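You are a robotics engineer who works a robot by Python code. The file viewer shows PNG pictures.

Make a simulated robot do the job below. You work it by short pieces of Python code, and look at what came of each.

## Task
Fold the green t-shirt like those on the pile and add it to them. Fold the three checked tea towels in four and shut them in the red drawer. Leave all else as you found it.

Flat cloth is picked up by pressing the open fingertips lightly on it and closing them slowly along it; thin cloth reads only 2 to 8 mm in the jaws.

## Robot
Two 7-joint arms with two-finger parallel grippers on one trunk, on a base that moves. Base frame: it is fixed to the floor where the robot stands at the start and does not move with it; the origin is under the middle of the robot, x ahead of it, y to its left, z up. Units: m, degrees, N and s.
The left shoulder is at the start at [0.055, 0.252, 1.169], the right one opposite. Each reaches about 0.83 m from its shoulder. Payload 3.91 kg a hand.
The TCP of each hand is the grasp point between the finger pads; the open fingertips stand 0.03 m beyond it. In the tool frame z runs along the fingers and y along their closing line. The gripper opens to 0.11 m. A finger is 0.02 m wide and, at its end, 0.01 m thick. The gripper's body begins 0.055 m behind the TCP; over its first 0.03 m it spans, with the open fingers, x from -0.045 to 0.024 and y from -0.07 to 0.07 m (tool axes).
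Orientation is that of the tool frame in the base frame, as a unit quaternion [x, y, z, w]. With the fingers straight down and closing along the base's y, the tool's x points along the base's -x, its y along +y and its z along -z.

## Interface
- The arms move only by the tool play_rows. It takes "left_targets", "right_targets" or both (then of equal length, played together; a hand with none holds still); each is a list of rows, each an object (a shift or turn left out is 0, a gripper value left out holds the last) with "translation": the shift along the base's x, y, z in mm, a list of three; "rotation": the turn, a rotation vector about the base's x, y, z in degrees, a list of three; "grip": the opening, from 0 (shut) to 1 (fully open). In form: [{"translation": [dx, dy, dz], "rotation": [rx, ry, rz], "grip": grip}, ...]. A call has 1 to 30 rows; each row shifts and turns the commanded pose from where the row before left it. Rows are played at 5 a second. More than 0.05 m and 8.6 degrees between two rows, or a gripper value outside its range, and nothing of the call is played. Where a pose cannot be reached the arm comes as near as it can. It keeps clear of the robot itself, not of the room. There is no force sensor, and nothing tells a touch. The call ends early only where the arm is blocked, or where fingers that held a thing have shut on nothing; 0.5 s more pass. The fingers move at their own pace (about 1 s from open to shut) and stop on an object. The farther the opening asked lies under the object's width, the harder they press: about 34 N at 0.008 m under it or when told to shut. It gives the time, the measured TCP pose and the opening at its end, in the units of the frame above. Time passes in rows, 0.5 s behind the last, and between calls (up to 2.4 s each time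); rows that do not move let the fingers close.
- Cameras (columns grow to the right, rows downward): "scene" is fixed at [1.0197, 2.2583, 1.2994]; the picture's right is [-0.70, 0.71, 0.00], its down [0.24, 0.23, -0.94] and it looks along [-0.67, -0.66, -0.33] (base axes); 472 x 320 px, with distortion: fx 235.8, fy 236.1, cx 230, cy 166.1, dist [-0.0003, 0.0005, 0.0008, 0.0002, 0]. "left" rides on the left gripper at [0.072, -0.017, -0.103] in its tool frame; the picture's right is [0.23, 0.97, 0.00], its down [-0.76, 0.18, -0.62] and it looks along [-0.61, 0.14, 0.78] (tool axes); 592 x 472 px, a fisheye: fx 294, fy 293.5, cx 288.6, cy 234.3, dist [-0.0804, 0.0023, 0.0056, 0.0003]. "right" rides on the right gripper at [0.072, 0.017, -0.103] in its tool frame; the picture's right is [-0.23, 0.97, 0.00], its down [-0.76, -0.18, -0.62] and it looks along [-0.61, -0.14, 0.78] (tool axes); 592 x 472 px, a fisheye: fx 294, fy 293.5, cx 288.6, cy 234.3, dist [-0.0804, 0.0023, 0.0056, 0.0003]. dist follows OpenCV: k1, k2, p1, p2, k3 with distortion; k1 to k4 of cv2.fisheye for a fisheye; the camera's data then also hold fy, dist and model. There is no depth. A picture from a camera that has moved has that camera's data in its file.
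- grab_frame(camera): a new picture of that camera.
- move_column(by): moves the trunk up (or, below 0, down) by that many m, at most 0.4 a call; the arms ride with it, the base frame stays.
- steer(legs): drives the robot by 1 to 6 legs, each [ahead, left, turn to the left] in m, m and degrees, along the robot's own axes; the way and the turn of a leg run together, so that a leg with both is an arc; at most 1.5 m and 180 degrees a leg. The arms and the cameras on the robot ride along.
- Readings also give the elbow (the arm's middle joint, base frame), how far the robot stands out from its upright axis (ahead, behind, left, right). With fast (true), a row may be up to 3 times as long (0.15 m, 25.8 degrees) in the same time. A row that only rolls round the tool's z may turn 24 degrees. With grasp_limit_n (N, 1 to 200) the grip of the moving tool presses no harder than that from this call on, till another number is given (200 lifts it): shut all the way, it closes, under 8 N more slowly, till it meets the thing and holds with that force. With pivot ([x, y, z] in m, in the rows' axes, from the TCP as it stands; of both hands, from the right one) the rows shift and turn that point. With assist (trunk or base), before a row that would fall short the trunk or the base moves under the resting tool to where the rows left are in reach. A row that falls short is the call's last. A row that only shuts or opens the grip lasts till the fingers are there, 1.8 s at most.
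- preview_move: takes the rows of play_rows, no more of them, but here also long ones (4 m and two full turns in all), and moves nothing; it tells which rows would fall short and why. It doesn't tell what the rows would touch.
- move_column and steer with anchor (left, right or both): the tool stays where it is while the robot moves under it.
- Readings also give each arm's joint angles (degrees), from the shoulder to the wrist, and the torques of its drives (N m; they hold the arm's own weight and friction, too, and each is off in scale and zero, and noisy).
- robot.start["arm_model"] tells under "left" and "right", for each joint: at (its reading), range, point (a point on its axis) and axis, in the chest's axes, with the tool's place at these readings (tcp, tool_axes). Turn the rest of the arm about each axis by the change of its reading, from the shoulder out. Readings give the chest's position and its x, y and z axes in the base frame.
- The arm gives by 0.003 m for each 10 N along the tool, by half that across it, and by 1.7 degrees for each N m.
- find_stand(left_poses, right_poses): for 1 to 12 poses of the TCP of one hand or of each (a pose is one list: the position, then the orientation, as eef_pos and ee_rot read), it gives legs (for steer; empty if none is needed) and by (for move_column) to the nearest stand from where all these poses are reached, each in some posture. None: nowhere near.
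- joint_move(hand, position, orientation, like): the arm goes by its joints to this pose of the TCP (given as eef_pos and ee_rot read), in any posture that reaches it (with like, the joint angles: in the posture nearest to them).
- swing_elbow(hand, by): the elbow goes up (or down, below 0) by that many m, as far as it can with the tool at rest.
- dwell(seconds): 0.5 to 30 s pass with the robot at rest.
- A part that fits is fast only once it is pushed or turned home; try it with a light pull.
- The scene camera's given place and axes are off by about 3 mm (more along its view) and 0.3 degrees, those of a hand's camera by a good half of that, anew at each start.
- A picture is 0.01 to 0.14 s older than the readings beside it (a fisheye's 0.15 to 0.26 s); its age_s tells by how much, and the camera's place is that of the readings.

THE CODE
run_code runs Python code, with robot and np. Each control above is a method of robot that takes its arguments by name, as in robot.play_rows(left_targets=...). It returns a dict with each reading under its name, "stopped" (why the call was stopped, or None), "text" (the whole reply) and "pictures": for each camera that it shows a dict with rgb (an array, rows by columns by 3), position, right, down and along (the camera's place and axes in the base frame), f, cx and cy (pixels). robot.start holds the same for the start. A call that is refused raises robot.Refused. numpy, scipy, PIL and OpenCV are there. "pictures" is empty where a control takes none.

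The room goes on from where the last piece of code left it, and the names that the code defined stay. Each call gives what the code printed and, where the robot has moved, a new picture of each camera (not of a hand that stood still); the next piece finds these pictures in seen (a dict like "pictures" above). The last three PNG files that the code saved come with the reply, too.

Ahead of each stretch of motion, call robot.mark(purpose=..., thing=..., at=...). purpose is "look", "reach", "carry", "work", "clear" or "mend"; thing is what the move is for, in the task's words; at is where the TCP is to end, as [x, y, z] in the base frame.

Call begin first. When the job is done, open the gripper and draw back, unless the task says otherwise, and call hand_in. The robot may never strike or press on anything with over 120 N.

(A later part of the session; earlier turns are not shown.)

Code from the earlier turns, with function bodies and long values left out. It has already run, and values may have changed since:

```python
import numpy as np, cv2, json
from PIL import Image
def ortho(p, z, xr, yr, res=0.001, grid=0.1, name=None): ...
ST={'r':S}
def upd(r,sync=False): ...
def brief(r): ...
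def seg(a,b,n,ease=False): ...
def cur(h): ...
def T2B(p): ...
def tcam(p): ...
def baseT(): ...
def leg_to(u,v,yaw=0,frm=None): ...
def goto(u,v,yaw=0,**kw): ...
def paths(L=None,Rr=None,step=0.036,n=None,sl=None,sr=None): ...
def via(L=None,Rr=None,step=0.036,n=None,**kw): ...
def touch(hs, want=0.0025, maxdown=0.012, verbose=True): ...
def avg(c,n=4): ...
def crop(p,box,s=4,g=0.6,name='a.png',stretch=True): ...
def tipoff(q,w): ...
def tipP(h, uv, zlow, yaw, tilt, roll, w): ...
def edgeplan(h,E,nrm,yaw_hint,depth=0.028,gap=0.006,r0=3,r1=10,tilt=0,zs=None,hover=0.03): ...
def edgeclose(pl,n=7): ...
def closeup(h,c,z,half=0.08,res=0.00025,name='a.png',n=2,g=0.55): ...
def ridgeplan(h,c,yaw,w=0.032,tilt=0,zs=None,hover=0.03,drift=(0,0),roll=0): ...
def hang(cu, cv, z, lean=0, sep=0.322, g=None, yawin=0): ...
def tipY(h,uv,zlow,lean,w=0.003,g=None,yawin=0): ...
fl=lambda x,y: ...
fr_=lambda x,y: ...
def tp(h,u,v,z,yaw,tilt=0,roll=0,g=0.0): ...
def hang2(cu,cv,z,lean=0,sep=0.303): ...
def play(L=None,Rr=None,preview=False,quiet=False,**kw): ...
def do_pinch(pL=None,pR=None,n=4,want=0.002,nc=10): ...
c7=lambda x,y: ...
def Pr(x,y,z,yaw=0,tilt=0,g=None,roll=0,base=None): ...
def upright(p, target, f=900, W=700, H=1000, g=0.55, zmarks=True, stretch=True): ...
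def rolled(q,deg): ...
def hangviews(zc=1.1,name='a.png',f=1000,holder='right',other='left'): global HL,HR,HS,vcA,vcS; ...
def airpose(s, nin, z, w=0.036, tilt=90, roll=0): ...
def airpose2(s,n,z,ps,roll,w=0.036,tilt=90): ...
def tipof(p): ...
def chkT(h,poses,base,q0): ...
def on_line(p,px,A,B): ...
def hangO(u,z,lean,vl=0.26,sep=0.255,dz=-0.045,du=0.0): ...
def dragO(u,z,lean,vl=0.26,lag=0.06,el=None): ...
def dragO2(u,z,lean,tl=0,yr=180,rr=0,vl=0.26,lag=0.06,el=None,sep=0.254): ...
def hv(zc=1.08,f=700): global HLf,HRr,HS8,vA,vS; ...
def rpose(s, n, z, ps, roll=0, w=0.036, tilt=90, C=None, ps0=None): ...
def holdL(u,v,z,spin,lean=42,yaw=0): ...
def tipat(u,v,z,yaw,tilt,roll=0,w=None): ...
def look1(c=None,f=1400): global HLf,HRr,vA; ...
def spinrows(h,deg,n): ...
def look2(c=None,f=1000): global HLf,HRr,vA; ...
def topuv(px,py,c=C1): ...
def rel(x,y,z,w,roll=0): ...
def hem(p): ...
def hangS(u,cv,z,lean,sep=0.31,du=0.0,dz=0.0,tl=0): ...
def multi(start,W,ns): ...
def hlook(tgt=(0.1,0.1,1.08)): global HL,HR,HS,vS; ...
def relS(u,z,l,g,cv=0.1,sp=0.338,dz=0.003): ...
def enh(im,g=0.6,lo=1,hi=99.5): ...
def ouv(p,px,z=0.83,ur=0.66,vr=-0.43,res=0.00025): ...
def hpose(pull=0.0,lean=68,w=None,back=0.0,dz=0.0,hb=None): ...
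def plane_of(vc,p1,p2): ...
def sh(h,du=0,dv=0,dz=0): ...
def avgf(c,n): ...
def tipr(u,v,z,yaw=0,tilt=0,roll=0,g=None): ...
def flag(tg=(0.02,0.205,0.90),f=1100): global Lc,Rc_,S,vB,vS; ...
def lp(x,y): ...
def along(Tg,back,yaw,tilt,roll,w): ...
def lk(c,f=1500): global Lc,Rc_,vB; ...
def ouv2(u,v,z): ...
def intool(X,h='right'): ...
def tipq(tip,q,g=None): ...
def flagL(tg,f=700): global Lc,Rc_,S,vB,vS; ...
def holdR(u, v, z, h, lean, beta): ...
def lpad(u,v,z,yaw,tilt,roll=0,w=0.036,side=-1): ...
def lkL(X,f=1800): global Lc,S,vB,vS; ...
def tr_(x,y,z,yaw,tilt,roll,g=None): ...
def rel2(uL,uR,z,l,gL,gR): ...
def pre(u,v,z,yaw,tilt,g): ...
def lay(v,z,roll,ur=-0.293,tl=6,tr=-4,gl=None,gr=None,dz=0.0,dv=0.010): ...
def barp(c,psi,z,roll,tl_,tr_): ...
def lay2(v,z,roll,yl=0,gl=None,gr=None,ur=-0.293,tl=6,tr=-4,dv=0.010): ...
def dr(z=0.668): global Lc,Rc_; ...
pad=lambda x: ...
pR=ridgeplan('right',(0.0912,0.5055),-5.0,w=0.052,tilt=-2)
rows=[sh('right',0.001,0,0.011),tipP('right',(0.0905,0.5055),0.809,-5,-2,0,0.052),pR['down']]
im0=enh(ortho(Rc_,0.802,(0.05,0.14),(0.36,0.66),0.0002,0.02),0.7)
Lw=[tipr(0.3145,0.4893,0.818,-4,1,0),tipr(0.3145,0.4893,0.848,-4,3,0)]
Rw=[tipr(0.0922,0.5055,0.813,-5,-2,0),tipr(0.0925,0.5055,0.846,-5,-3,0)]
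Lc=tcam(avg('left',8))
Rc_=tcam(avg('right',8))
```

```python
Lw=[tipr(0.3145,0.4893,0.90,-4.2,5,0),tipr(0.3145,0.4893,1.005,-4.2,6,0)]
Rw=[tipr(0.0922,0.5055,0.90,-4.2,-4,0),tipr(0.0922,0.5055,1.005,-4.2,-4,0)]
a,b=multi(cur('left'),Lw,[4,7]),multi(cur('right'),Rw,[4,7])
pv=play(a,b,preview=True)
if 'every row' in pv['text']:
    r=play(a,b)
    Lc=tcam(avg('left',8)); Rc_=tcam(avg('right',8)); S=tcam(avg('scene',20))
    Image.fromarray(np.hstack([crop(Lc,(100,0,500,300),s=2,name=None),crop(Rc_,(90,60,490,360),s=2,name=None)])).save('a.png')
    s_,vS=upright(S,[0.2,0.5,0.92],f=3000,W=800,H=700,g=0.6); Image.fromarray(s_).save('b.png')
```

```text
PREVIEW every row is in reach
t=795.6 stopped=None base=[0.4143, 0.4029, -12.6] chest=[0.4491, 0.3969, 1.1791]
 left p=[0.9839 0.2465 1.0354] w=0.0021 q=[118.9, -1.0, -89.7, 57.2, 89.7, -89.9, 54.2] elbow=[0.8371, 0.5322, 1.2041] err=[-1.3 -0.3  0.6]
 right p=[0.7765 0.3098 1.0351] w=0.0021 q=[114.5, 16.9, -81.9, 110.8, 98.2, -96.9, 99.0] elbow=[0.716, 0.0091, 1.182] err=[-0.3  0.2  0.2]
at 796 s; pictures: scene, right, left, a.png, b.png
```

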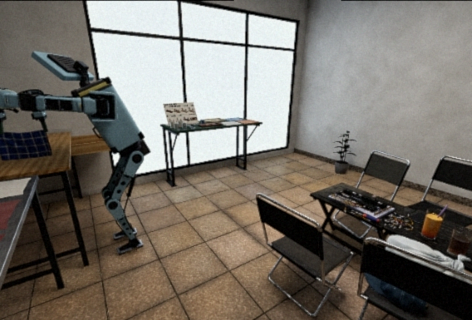

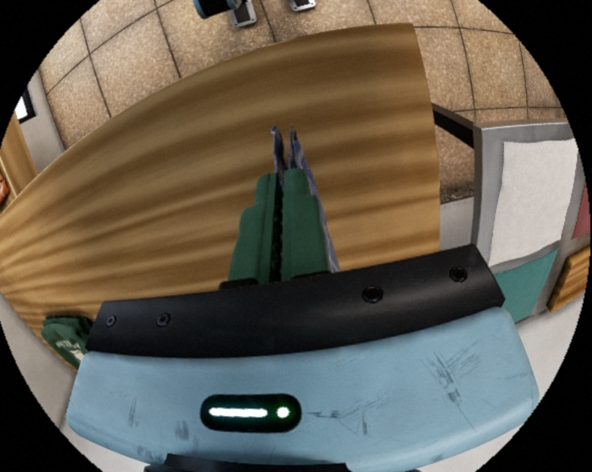

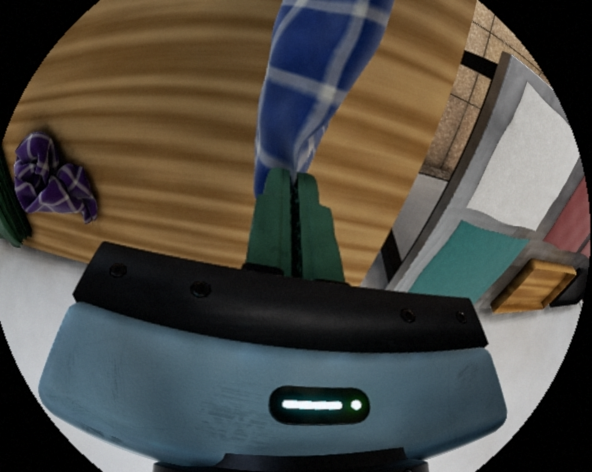

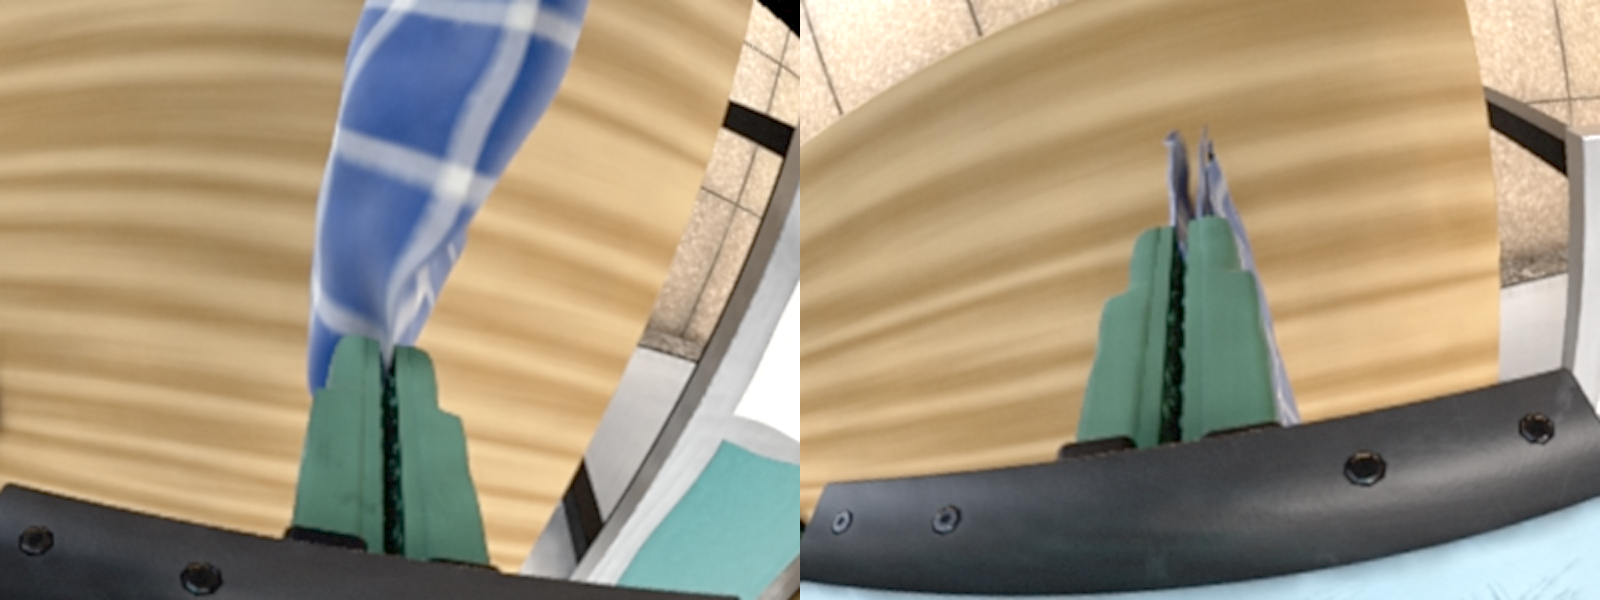

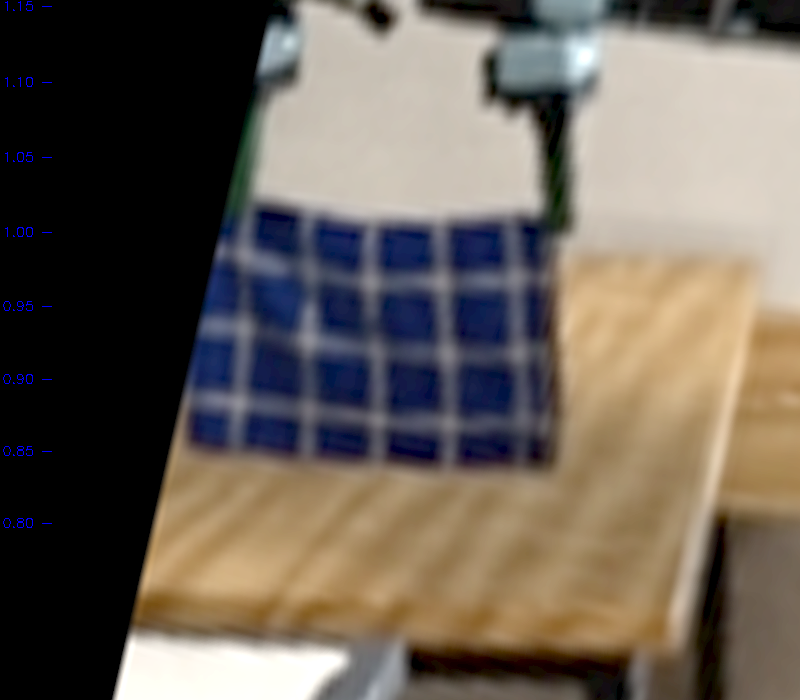

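```python
print(ST['r']['stands out'])
SEP=float(np.linalg.norm((tipof(cur('left'))-tipof(cur('right')))[:2])); print(SEP, leg_to(-0.26,0.168,-80))
print(ST['r']['text'][-900:])
```

```text
[0.63, 0.28, 0.31, 0.38]
0.2228895017716178 [0.260339252188925, -0.27682311093813167, -80.0]
, 1.0354]
left_ee_rot: [0.144, 0.988, -0.006, 0.051]
left_width: 0.0021
left_joint angles: [118.9, -1.0, -89.7, 57.2, 89.7, -89.9, 54.2]
left_joint torques: [20.36, 0.05, 7.16, 0.26, -0.41, 0.07, -0.16]
left_elbow: [0.8371, 0.5322, 1.2041]
right_eef_pos: [0.7765, 0.3098, 1.0351]
right_ee_rot: [0.146, 0.989, 0.005, -0.035]
right_width: 0.0021
right_joint angles: [114.5, 16.9, -81.9, 110.8, 98.2, -96.9, 99.0]
right_joint torques: [16.94, 0.34, 8.63, 0.44, 0.16, -0.05, -0.08]
right_elbow: [0.716, 0.0091, 1.182]
left joints allow a turn about the tool's z of: [220.0, -110.0]
right joints allow a turn about the tool's z of: [70.0, -270.0]
trunk travel left (down, up): [-0.431, 0.083]
robot x, y, heading: [0.4143, 0.4029, -12.6]
stands out: [0.63, 0.28, 0.31, 0.38]
chest position: [0.4491, 0.3969, 1.1791]
chest axes: [[0.8966, -0.201, -0.3947], [0.2187, 0.9758, 0.0], [0.3851, -0.0863, 0.9188]]
at 796 s; pictures: none, as the robot has not moved
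```

```python
robot.mark(purpose='carry',thing='blue checked tea towel into the red drawer',at=list(lay2(-0.36,0.70,-22,-12)[1][0]))
m=(-0.28,0.345,-40)
r=robot.steer(legs=[leg_to(*m),leg_to(-0.258,0.165,-80,frm=m)]); upd(r,True); brief(r); print(baseT(), r['stopped'])
tl_,tr__=tipof(cur('left')),tipof(cur('right')); print(tl_,tr__)
Lc=tcam(avg('left',8)); Rc_=tcam(avg('right',8))
Image.fromarray(np.hstack([enh(ortho(p,0.75,(-0.42,0.06),(-0.64,-0.10),0.0008,0.05),0.7) for p in (Lc,Rc_)])).save('a.png')
```

```text
t=800.2 stopped=None base=[0.3624, 0.053, -92.3] chest=[0.3583, 0.0198, 1.1793]
 left p=[ 0.3064 -0.5341  1.0357] w=0.0021 q=[118.9, -1.0, -89.7, 57.1, 89.8, -89.9, 54.2] elbow=[0.56, -0.3379, 1.2041] err=[0. 0. 0.]
 right p=[ 0.3312 -0.3181  1.0352] w=0.0021 q=[114.4, 16.9, -81.9, 110.8, 98.2, -96.9, 99.0] elbow=[0.024, -0.313, 1.1818] err=[0. 0. 0.]
[ -0.2541   0.1645 -79.7   ] None
[-0.1803 -0.4238  1.0059] [-0.2038 -0.2024  1.0053]
at 801 s; pictures: scene, right, left, a.png
```

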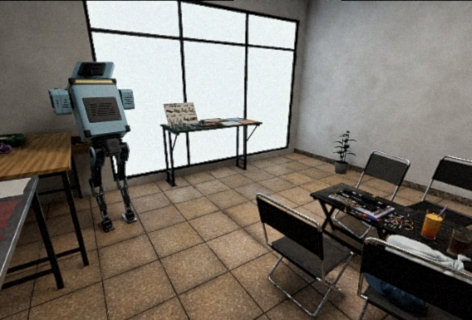

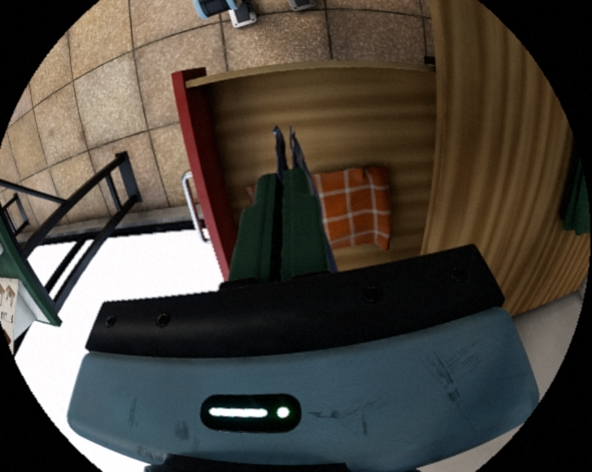

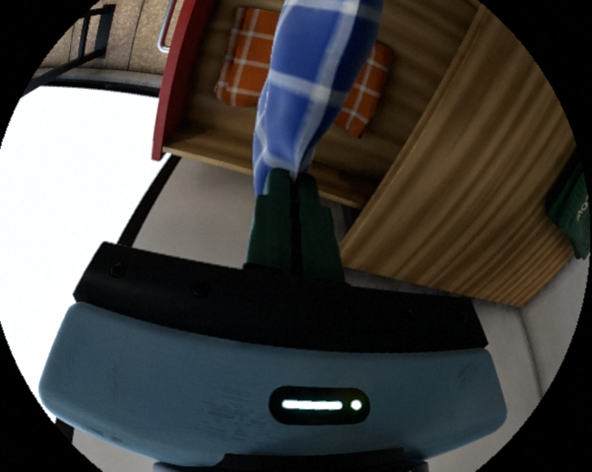

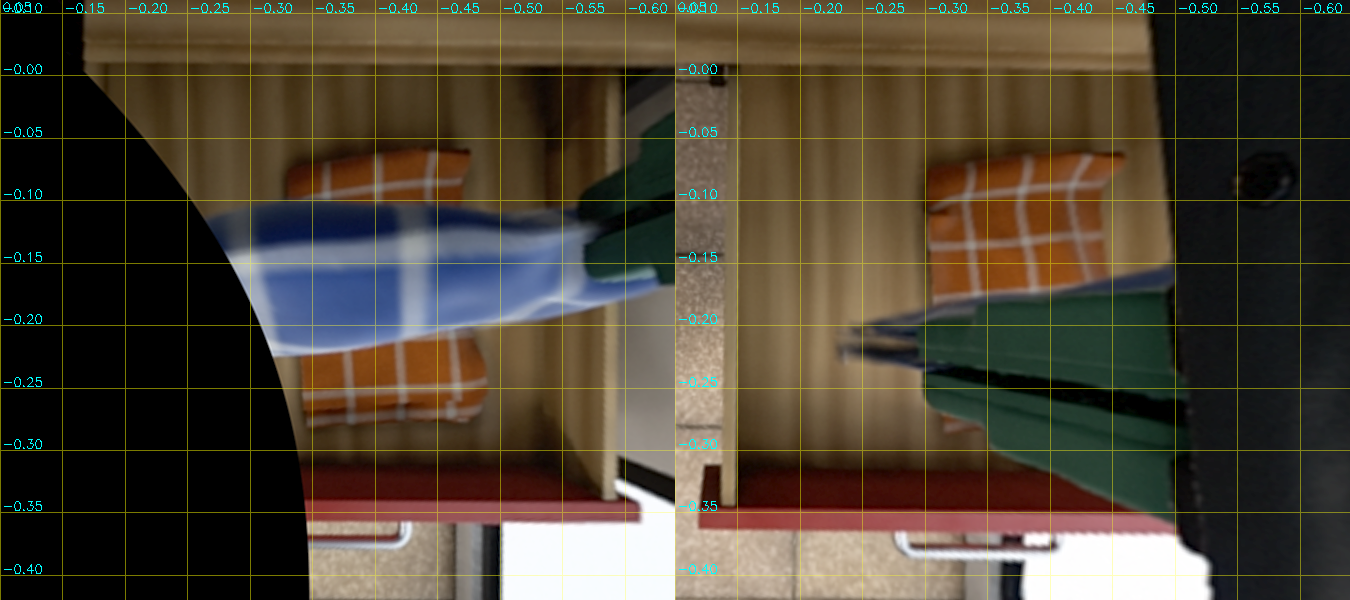

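```python
def bar2(c,psi,z,roll,yl=0,yr=0,tl=6,tr=-4):
    d=np.array([np.cos(np.radians(psi)),np.sin(np.radians(psi))])*SEP/2
    return tipr(c[0]+d[0],c[1]+d[1],z,psi+yl,tl,roll),tipr(c[0]-d[0],c[1]-d[1],z,psi+yr,tr,roll)
UR=-0.295; cu=UR+SEP/2
def planB(yl0=-18,yl1=-14,rl=12):
    T=[bar2((-0.19,-0.305),-66,1.0,0),bar2((-0.187,-0.285),-42,0.98,0,-3),bar2((cu,-0.25),-18,0.955,0,-8),bar2((cu,-0.21),0,0.915,0,yl0)]
    A=[lay2(v,z,ro,y,ur=UR,dv=0.004) for v,z,ro,y in [(-0.178,0.865,0,yl0),(-0.172,0.83,0,yl0),(-0.195,0.813,3,yl0),(-0.23,0.786,6,yl0),(-0.27,0.746,9,yl1),(-0.305,0.708,rl,yl1),(-0.33,0.692,rl,yl1)]]
    return T,A
for yl0,yl1,rl in [(-10,-10,12),(-18,-14,12),(-25,-20,12),(-30,-25,5)]:
    T,A=planB(yl0,yl1,rl)
    a=multi(cur('left'),[w[0] for w in T+A],[3,3,3,3,2,2,2,2,2,2,2]); b=multi(cur('right'),[w[1] for w in T+A],[3,3,3,3,2,2,2,2,2,2,2])
    try:
        pv=play(a,b,preview=True,quiet=True)
    except Exception as e: print(e)
```

```text
PREVIEW every row is in reach
PREVIEW every row is in reach
PREVIEW every row is in reach
PREVIEW every row is in reach
at 802 s; pictures: scene
```

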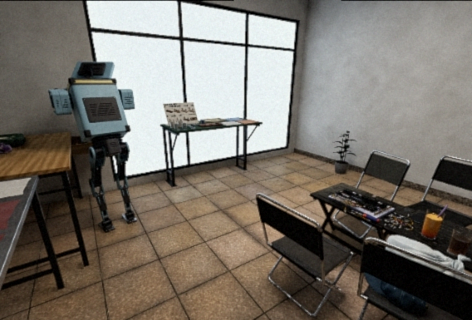

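```python
T,A=planB(-10,-10,12)
a,b=paths([w[0] for w in T+A[:1]],[w[1] for w in T+A[:1]],n=18)
print(max(abs(np.linalg.norm(tipof(x)-tipof(y))-SEP) for x,y in zip(a,b)), [round(float(np.linalg.norm(tipof(x)-tipof(y))-SEP),4) for x,y in zip(a,b)])
pv=play(a,b,preview=True)
```

```text
0.0019563157606805603 [-0.0001, 0.0001, 0.0003, 0.0005, 0.0009, 0.0009, 0.0007, 0.0007, 0.0008, 0.0003, -0.0, -0.0009, -0.002, -0.0015, -0.0001, 0.0009, 0.0007, 0.0]
PREVIEW every row is in reach
at 802 s; pictures: scene
```

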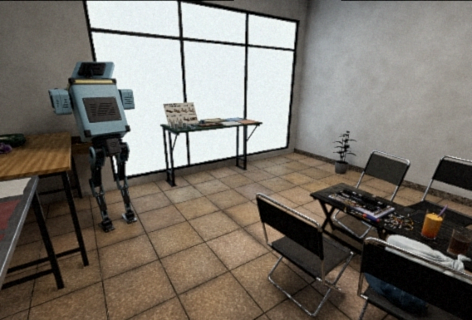

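```python
r=play(a,b)
Lc=tcam(avg('left',8)); Rc_=tcam(avg('right',8))
Image.fromarray(np.hstack([enh(ortho(p,0.70,(-0.38,0.04),(-0.54,-0.06),0.0007,0.05),0.6) for p in (Lc,Rc_)])).save('a.png')
```

```text
t=805.9 stopped=None base=[0.3622, 0.0526, -92.4] chest=[0.3579, 0.0187, 1.1793]
 left p=[ 0.4619 -0.3161  0.8943] w=0.0021 q=[107.3, 32.0, -100.7, 124.4, 76.2, -87.2, 163.7] elbow=[0.7481, -0.3121, 1.1351] err=[-1.3 -0.2 -0.5]
 right p=[ 0.2492 -0.2739  0.895 ] w=0.0021 q=[99.3, 29.7, -93.2, 127.1, 75.5, -93.3, 18.3] elbow=[-0.045, -0.2781, 1.0961] err=[-0.6 -1.1  0.1]
at 806 s; pictures: scene, right, left, a.png
```

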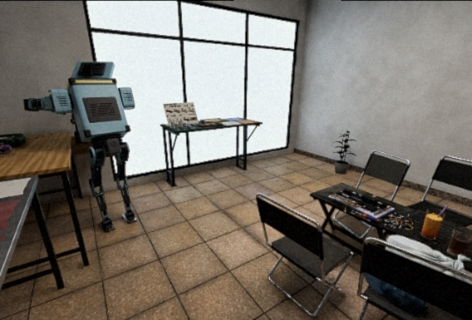

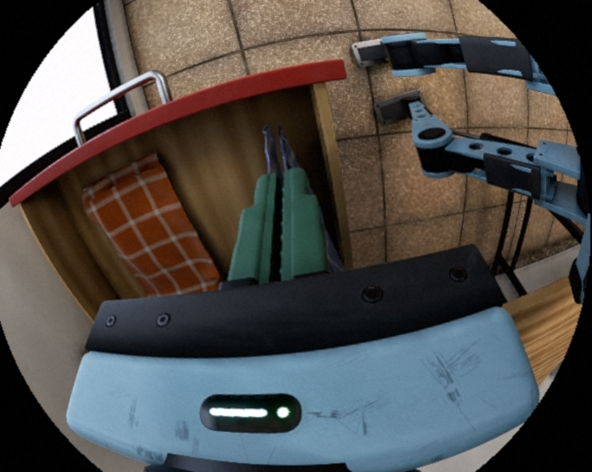

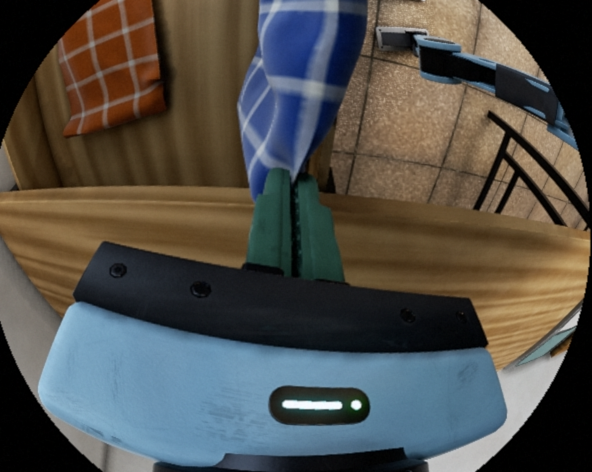

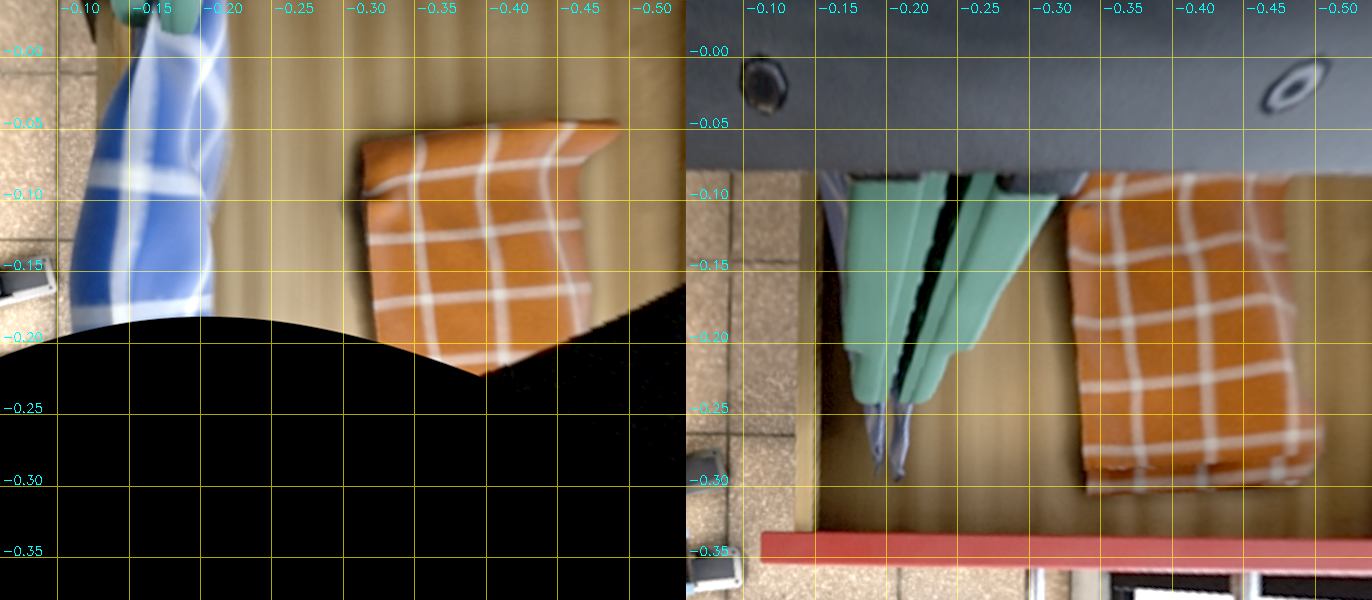

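```python
Lc=tcam(avg('left',16)); Rc_=tcam(avg('right',16))
Image.fromarray(np.hstack([crop(Lc,(200,0,400,220),s=4,g=0.5,name=None),crop(Rc_,(200,70,400,290),s=4,g=0.5,name=None)])).save('a.png')
print(Lc['position'],Rc_['position'])
```

```text
[-0.1616 -0.1767  0.9903] [-0.358  -0.1619  1.0036]
at 808 s; pictures: a.png
```

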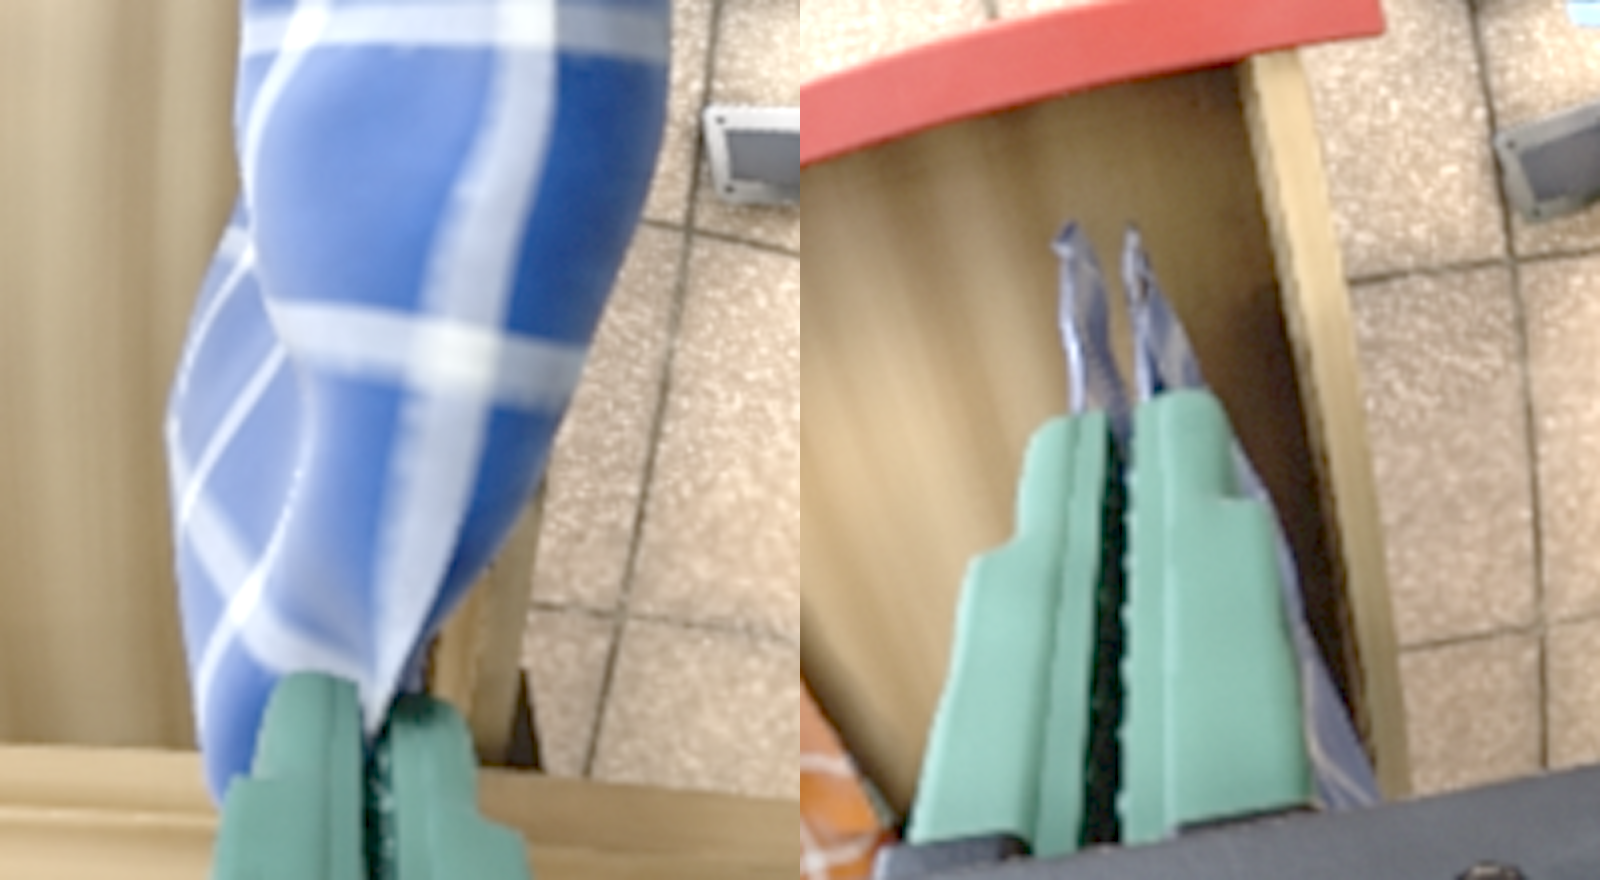

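```python
A=[lay2(v,z,ro,-10,ur=UR,dv=0.004) for v,z,ro in [(-0.162,0.847,0),(-0.168,0.831,0),(-0.194,0.816,3),(-0.229,0.79,6),(-0.268,0.752,9),(-0.303,0.714,12),(-0.328,0.697,14)]]
ns=[2,2,2,2,2,2,2]
a=multi(cur('left'),[w[0] for w in A],ns); b=multi(cur('right'),[w[1] for w in A],ns)
pv=play(a,b,preview=True)
if 'every row' in pv['text']:
    r=play(a,b)
    Lc=tcam(avg('left',8)); Rc_=tcam(avg('right',8))
    Image.fromarray(np.hstack([enh(ortho(p,0.675,(-0.38,0.04),(-0.54,-0.06),0.0007,0.05),0.6) for p in (Lc,Rc_)])).save('a.png')
```

```text
PREVIEW every row is in reach
t=810.9 stopped=None base=[0.3622, 0.0526, -92.4] chest=[0.3579, 0.0187, 1.1784]
 left p=[ 0.4265 -0.4693  0.7261] w=0.0021 q=[92.0, 5.5, -103.6, 53.0, 83.6, -80.3, 120.4] elbow=[0.5992, -0.3192, 1.0421] err=[-1.2 -0.4  0.2]
 right p=[ 0.2143 -0.4271  0.7257] w=0.0021 q=[87.8, 19.4, -95.3, 69.1, 82.2, -78.9, -28.9] elbow=[0.011, -0.2771, 1.0281] err=[-1.2 -0.8 -0.3]
at 811 s; pictures: scene, right, left, a.png
```

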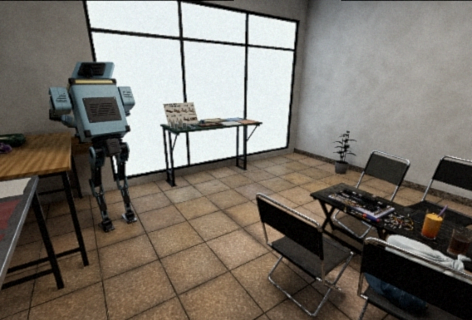

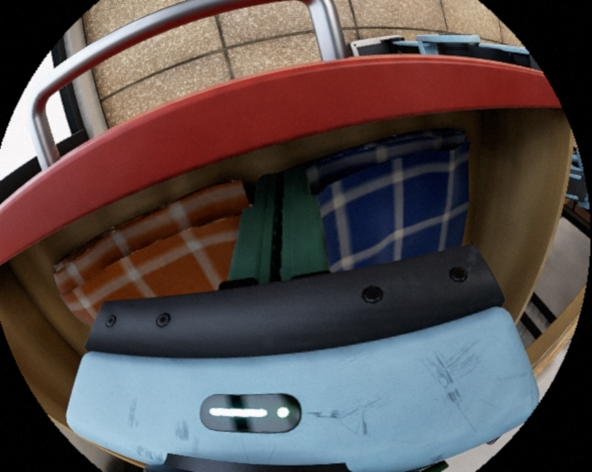

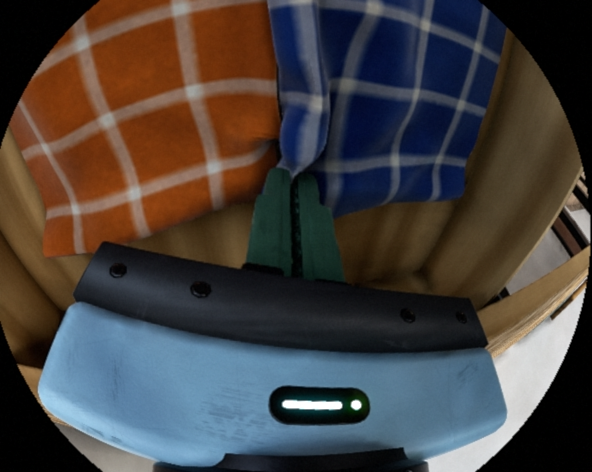

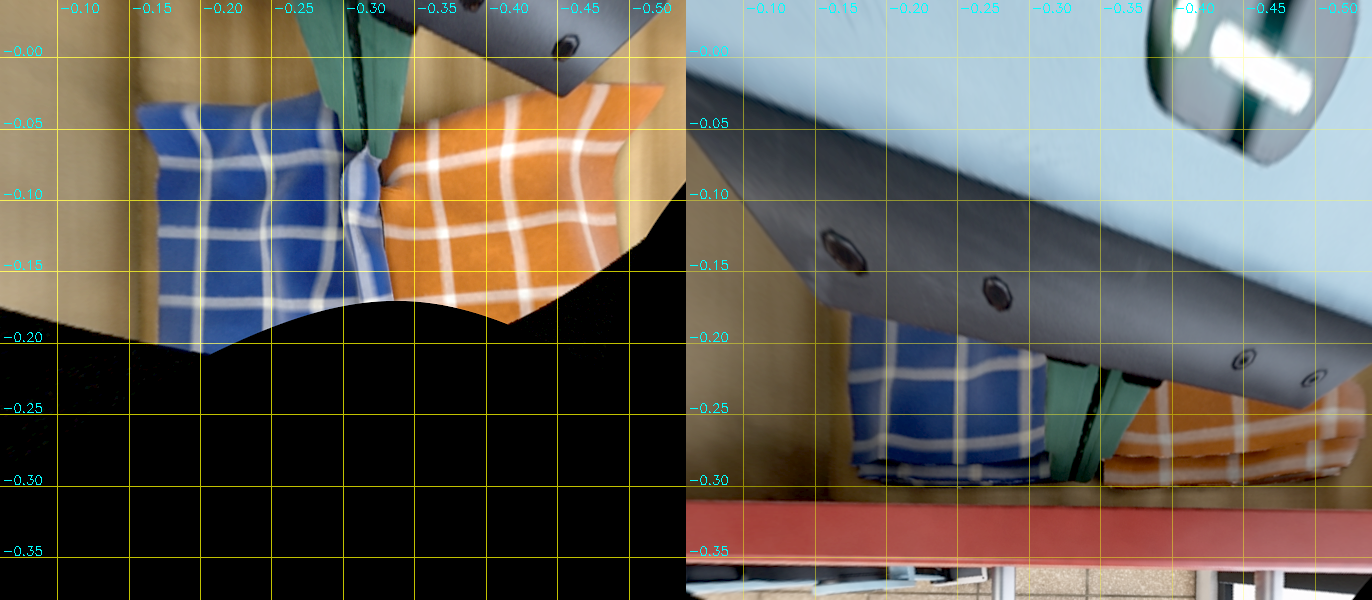

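```python
def l3(v,z,ro,g=None,y=-10,ur=None): return lay2(v,z,ro,y,g,g,ur=UR if ur is None else ur,dv=0.004)
A=[l3(-0.340,0.696,15,0.0)]
B=[l3(-0.340,0.696,15,0.0),l3(-0.351,0.700,14,0.024),l3(-0.358,0.71,12,0.032),l3(-0.365,0.75,8,0.034,-8),l3(-0.35,0.82,3,0.036,-5),l3(-0.33,0.89,0,0.04,0,-0.275)]
a=multi(cur('left'),[w[0] for w in A],[2]); b=multi(cur('right'),[w[1] for w in A],[2])
a2=multi(a[-1],[w[0] for w in B],[1,3,1,2,2,2]); b2=multi(b[-1],[w[1] for w in B],[1,3,1,2,2,2])
pv=play(a+a2,b+b2,preview=True)
if 'every row' in pv['text']:
    play(a,b,quiet=True)
    robot.mark(purpose='clear',thing='blue checked tea towel in the red drawer',at=list(b2[-1][0]))
    r=play(a2,b2)
    Lc=tcam(avg('left',8)); Rc_=tcam(avg('right',16))
    Image.fromarray(np.hstack([enh(ortho(p,0.675,(-0.38,0.04),(-0.58,-0.10),0.0007,0.05),0.6) for p in (Lc,Rc_)])).save('a.png')
    crop(Rc_,(140,40,470,300),s=4,g=0.6,name='b.png')
```

```text
PREVIEW every row is in reach
t=814.6 stopped=None base=[0.3622, 0.0526, -92.4] chest=[0.3574, 0.0183, 1.179]
 left p=[ 0.4479 -0.4702  0.9198] w=0.0405 q=[110.1, 23.9, -96.3, 90.4, 84.0, -87.4, 147.1] elbow=[0.7028, -0.3299, 1.1511] err=[-1.5 -1.1 -0. ]
 right p=[ 0.2348 -0.4264  0.9198] w=0.0396 q=[105.2, 26.3, -90.0, 97.9, 81.6, -91.5, -8.0] elbow=[-0.028, -0.2929, 1.1271] err=[-1.4 -0.9 -0.1]
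at 815 s; pictures: scene, right, left, a.png, b.png
```

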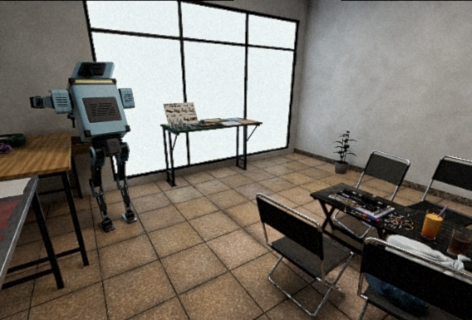

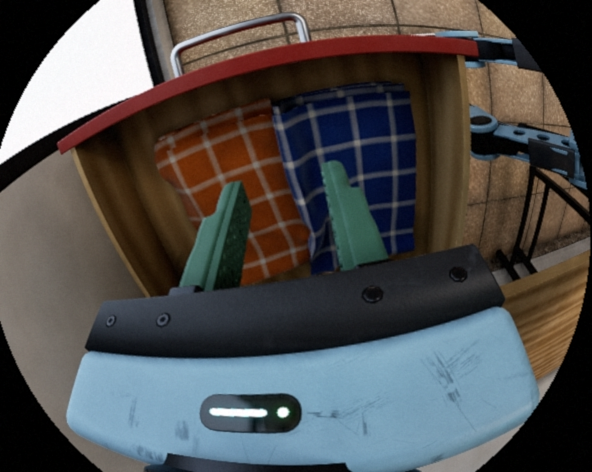

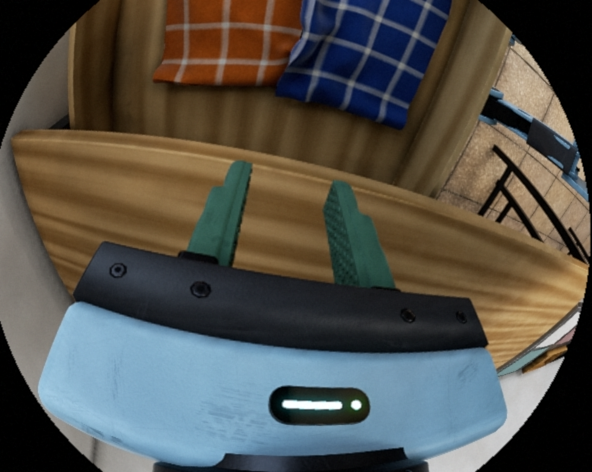

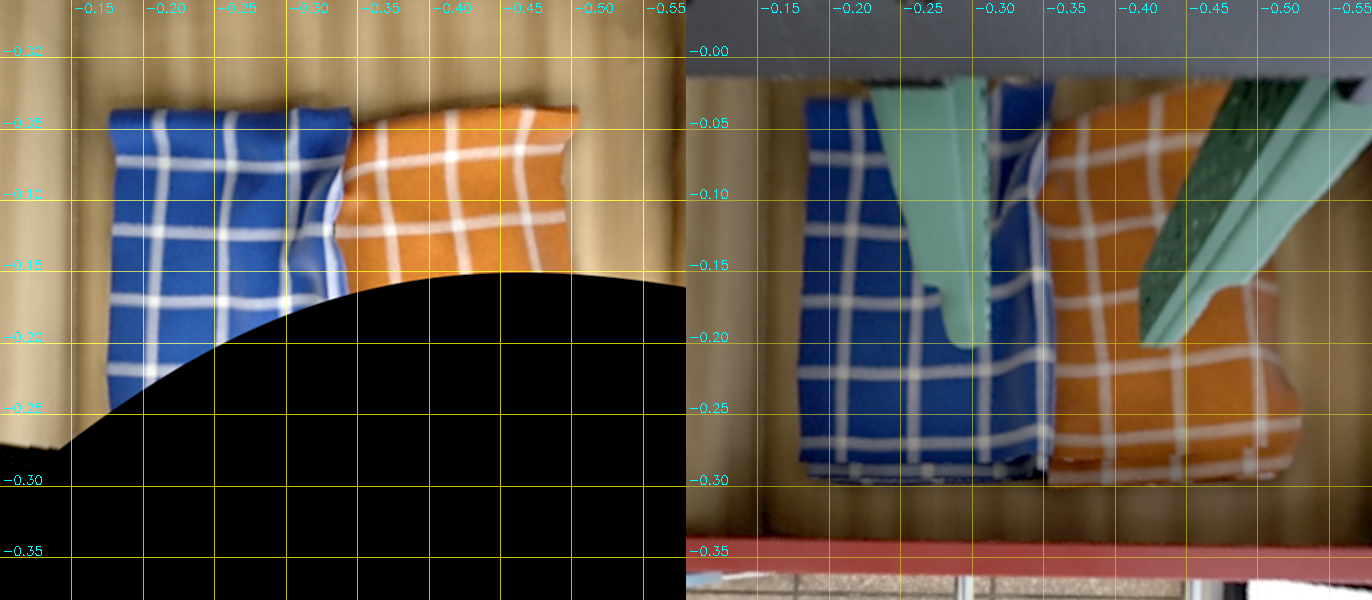

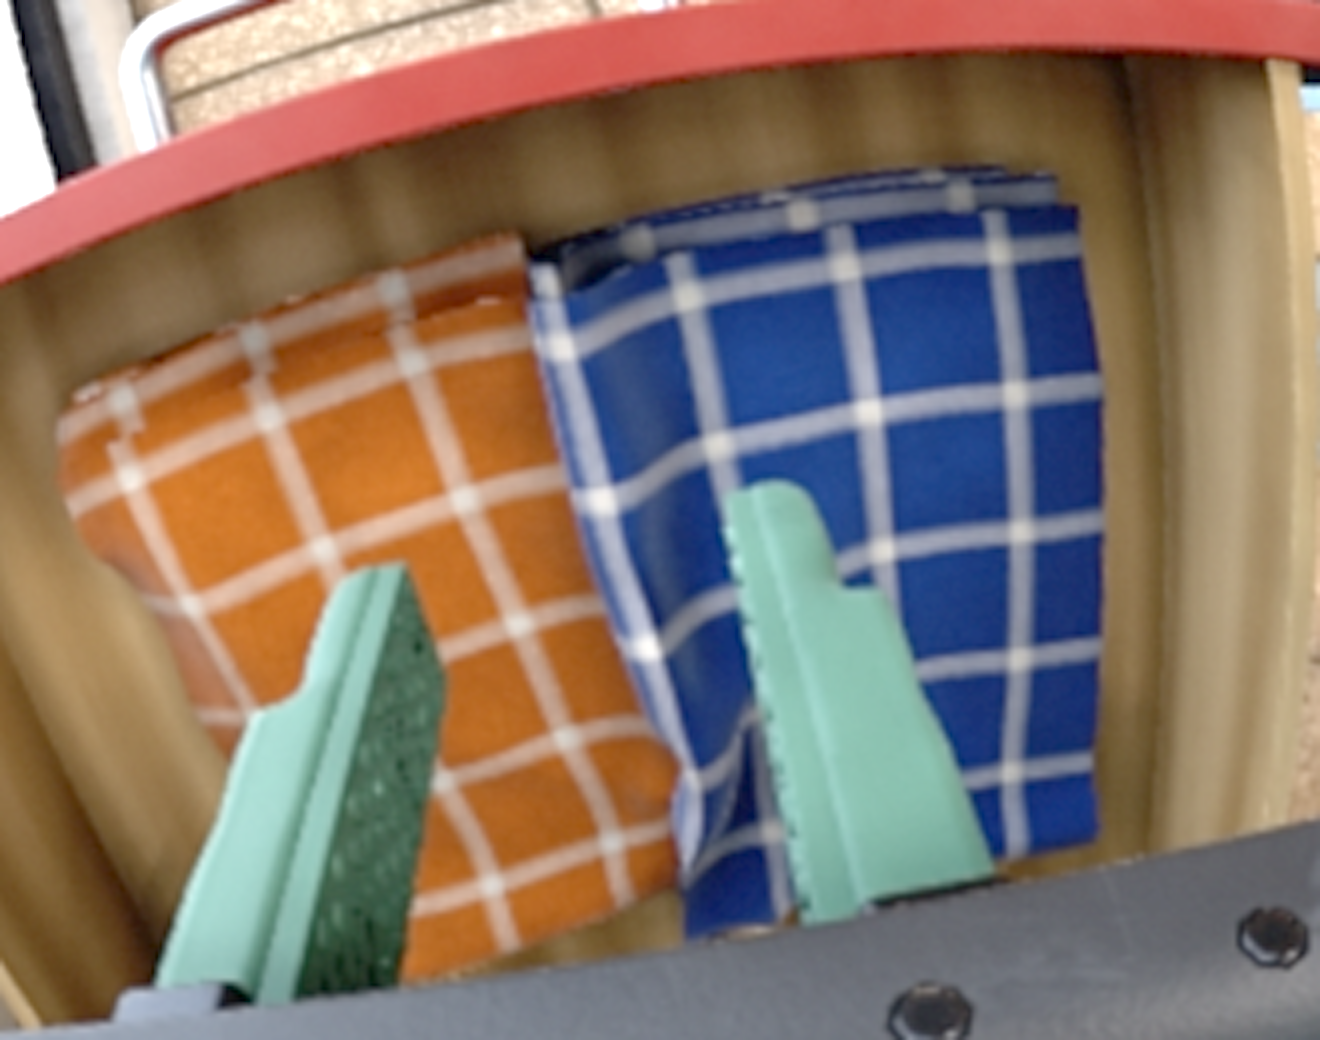

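```python
robot.mark(purpose='reach',thing='purple checked tea towel',at=list(T2B(np.array([0.46,0.05,0.9]))))
r=goto(-0.235,0.165,0)
print(tipof(cur('left')),tipof(cur('right')))
Lc=tcam(avg('left',8)); Rc_=tcam(avg('right',8))
Image.fromarray(np.hstack([enh(ortho(p,0.815,(0.30,0.66),(-0.12,0.26),0.0006,0.05),0.6) for p in (Lc,Rc_)])).save('a.png')
```

```text
t=818.3 stopped=None base=[0.3794, 0.0555, -13.9] chest=[0.4135, 0.0426, 1.1792]
 left p=[0.9098 0.0316 0.9196] w=0.0405 q=[110.1, 23.9, -96.3, 90.4, 84.0, -87.4, 147.0] elbow=[0.8249, 0.31, 1.1509] err=[0. 0. 0.]
 right p=[ 0.824  -0.1683  0.9198] w=0.0396 q=[105.2, 26.3, -90.1, 97.8, 81.6, -91.5, -8.1] elbow=[0.6391, -0.399, 1.127] err=[0. 0. 0.]
baseT [-0.2381  0.1707 -1.3   ]
[0.2853 0.2661 0.8898] [0.2443 0.0471 0.8899]
at 818 s; pictures: scene, right, left, a.png
```

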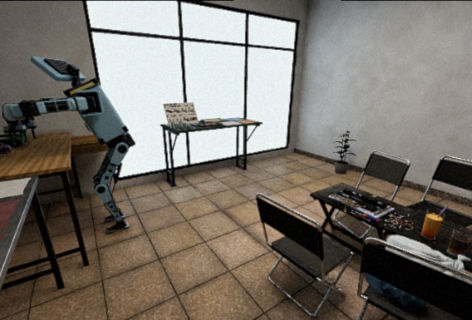

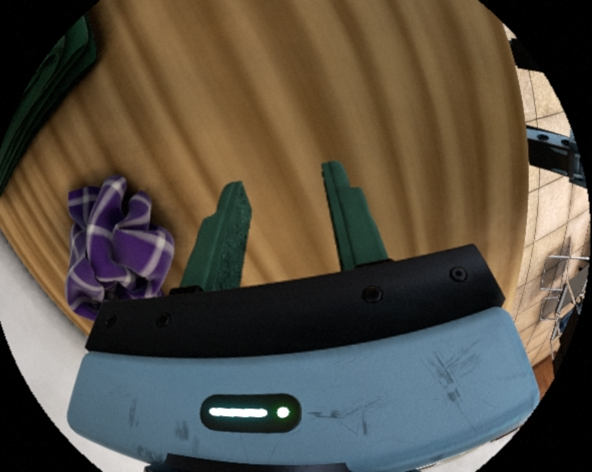

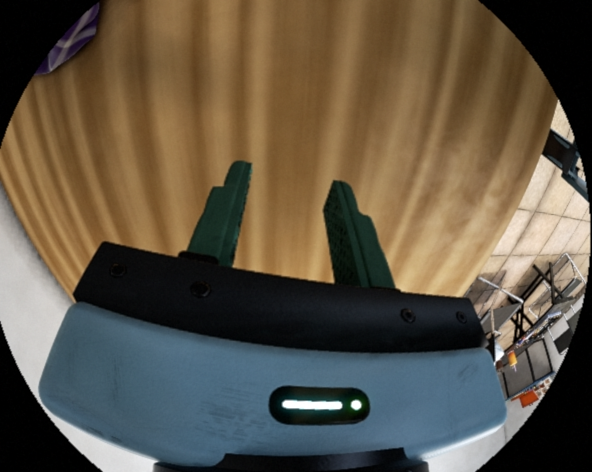

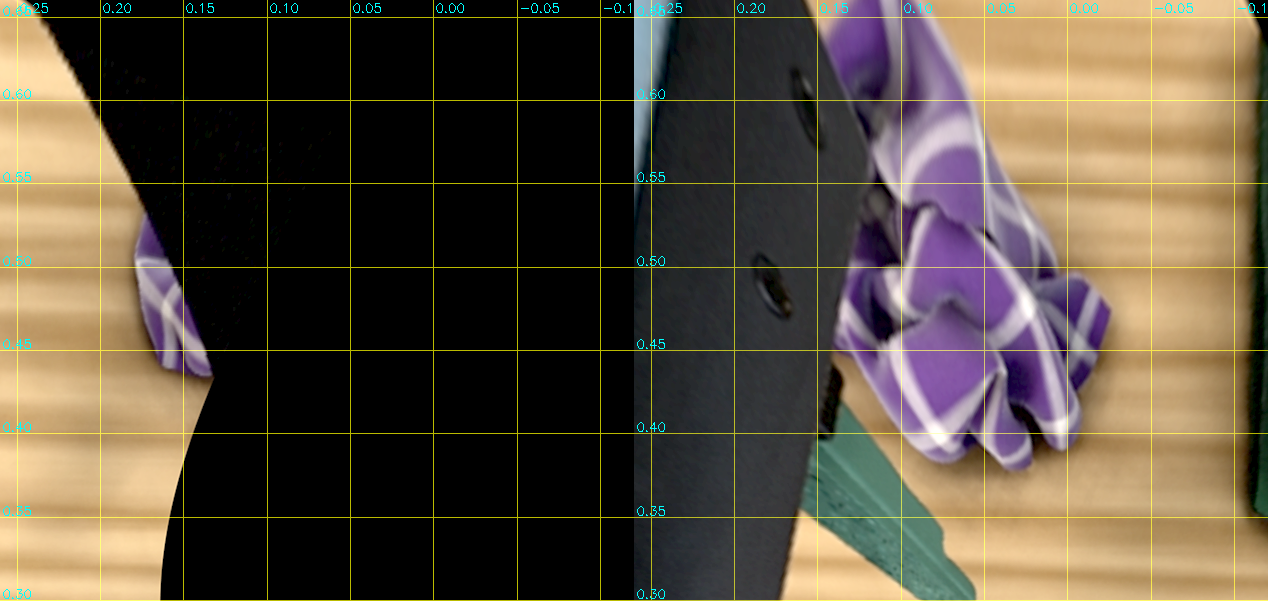

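```python
WL=[tipr(0.37,0.27,0.93,20,10,0,0.07),tipr(0.47,0.21,0.94,-35,25,0,0.09)]
WR=[tipr(0.34,0.02,0.93,45,10,0,0.07),tipr(0.45,0.0,0.94,15,28,0,0.09)]
a,b=paths(WL,WR); pv=play(a,b,preview=True); print(len(a))
if 'every row' in pv['text']:
    r=play(a,b)
    Lc=tcam(avg('left',16)); Rc_=tcam(avg('right',16))
    l_,vL=upright(Lc,[0.475,0.07,0.83],f=900,W=800,H=800,g=0.6); r_,vR=upright(Rc_,[0.475,0.07,0.83],f=900,W=800,H=800,g=0.6)
    Image.fromarray(np.hstack([l_,r_])).save('a.png')
```

```text
PREVIEW every row is in reach
19
t=822.6 stopped=None base=[0.3795, 0.0555, -14.0] chest=[0.4134, 0.0425, 1.1782]
 left p=[ 1.07   -0.0515  0.9673] w=0.0906 q=[110.2, 13.8, -89.9, 56.9, 83.3, -63.1, 10.9] elbow=[0.8252, 0.2502, 1.1519] err=[-0.4 -0.3  0.1]
 right p=[ 0.999 -0.262  0.967] w=0.0885 q=[104.2, 27.6, -80.9, 74.9, 66.5, -68.4, 32.2] elbow=[0.6349, -0.4049, 1.126] err=[-0.6 -0.2  0.5]
at 823 s; pictures: scene, right, left, a.png
```

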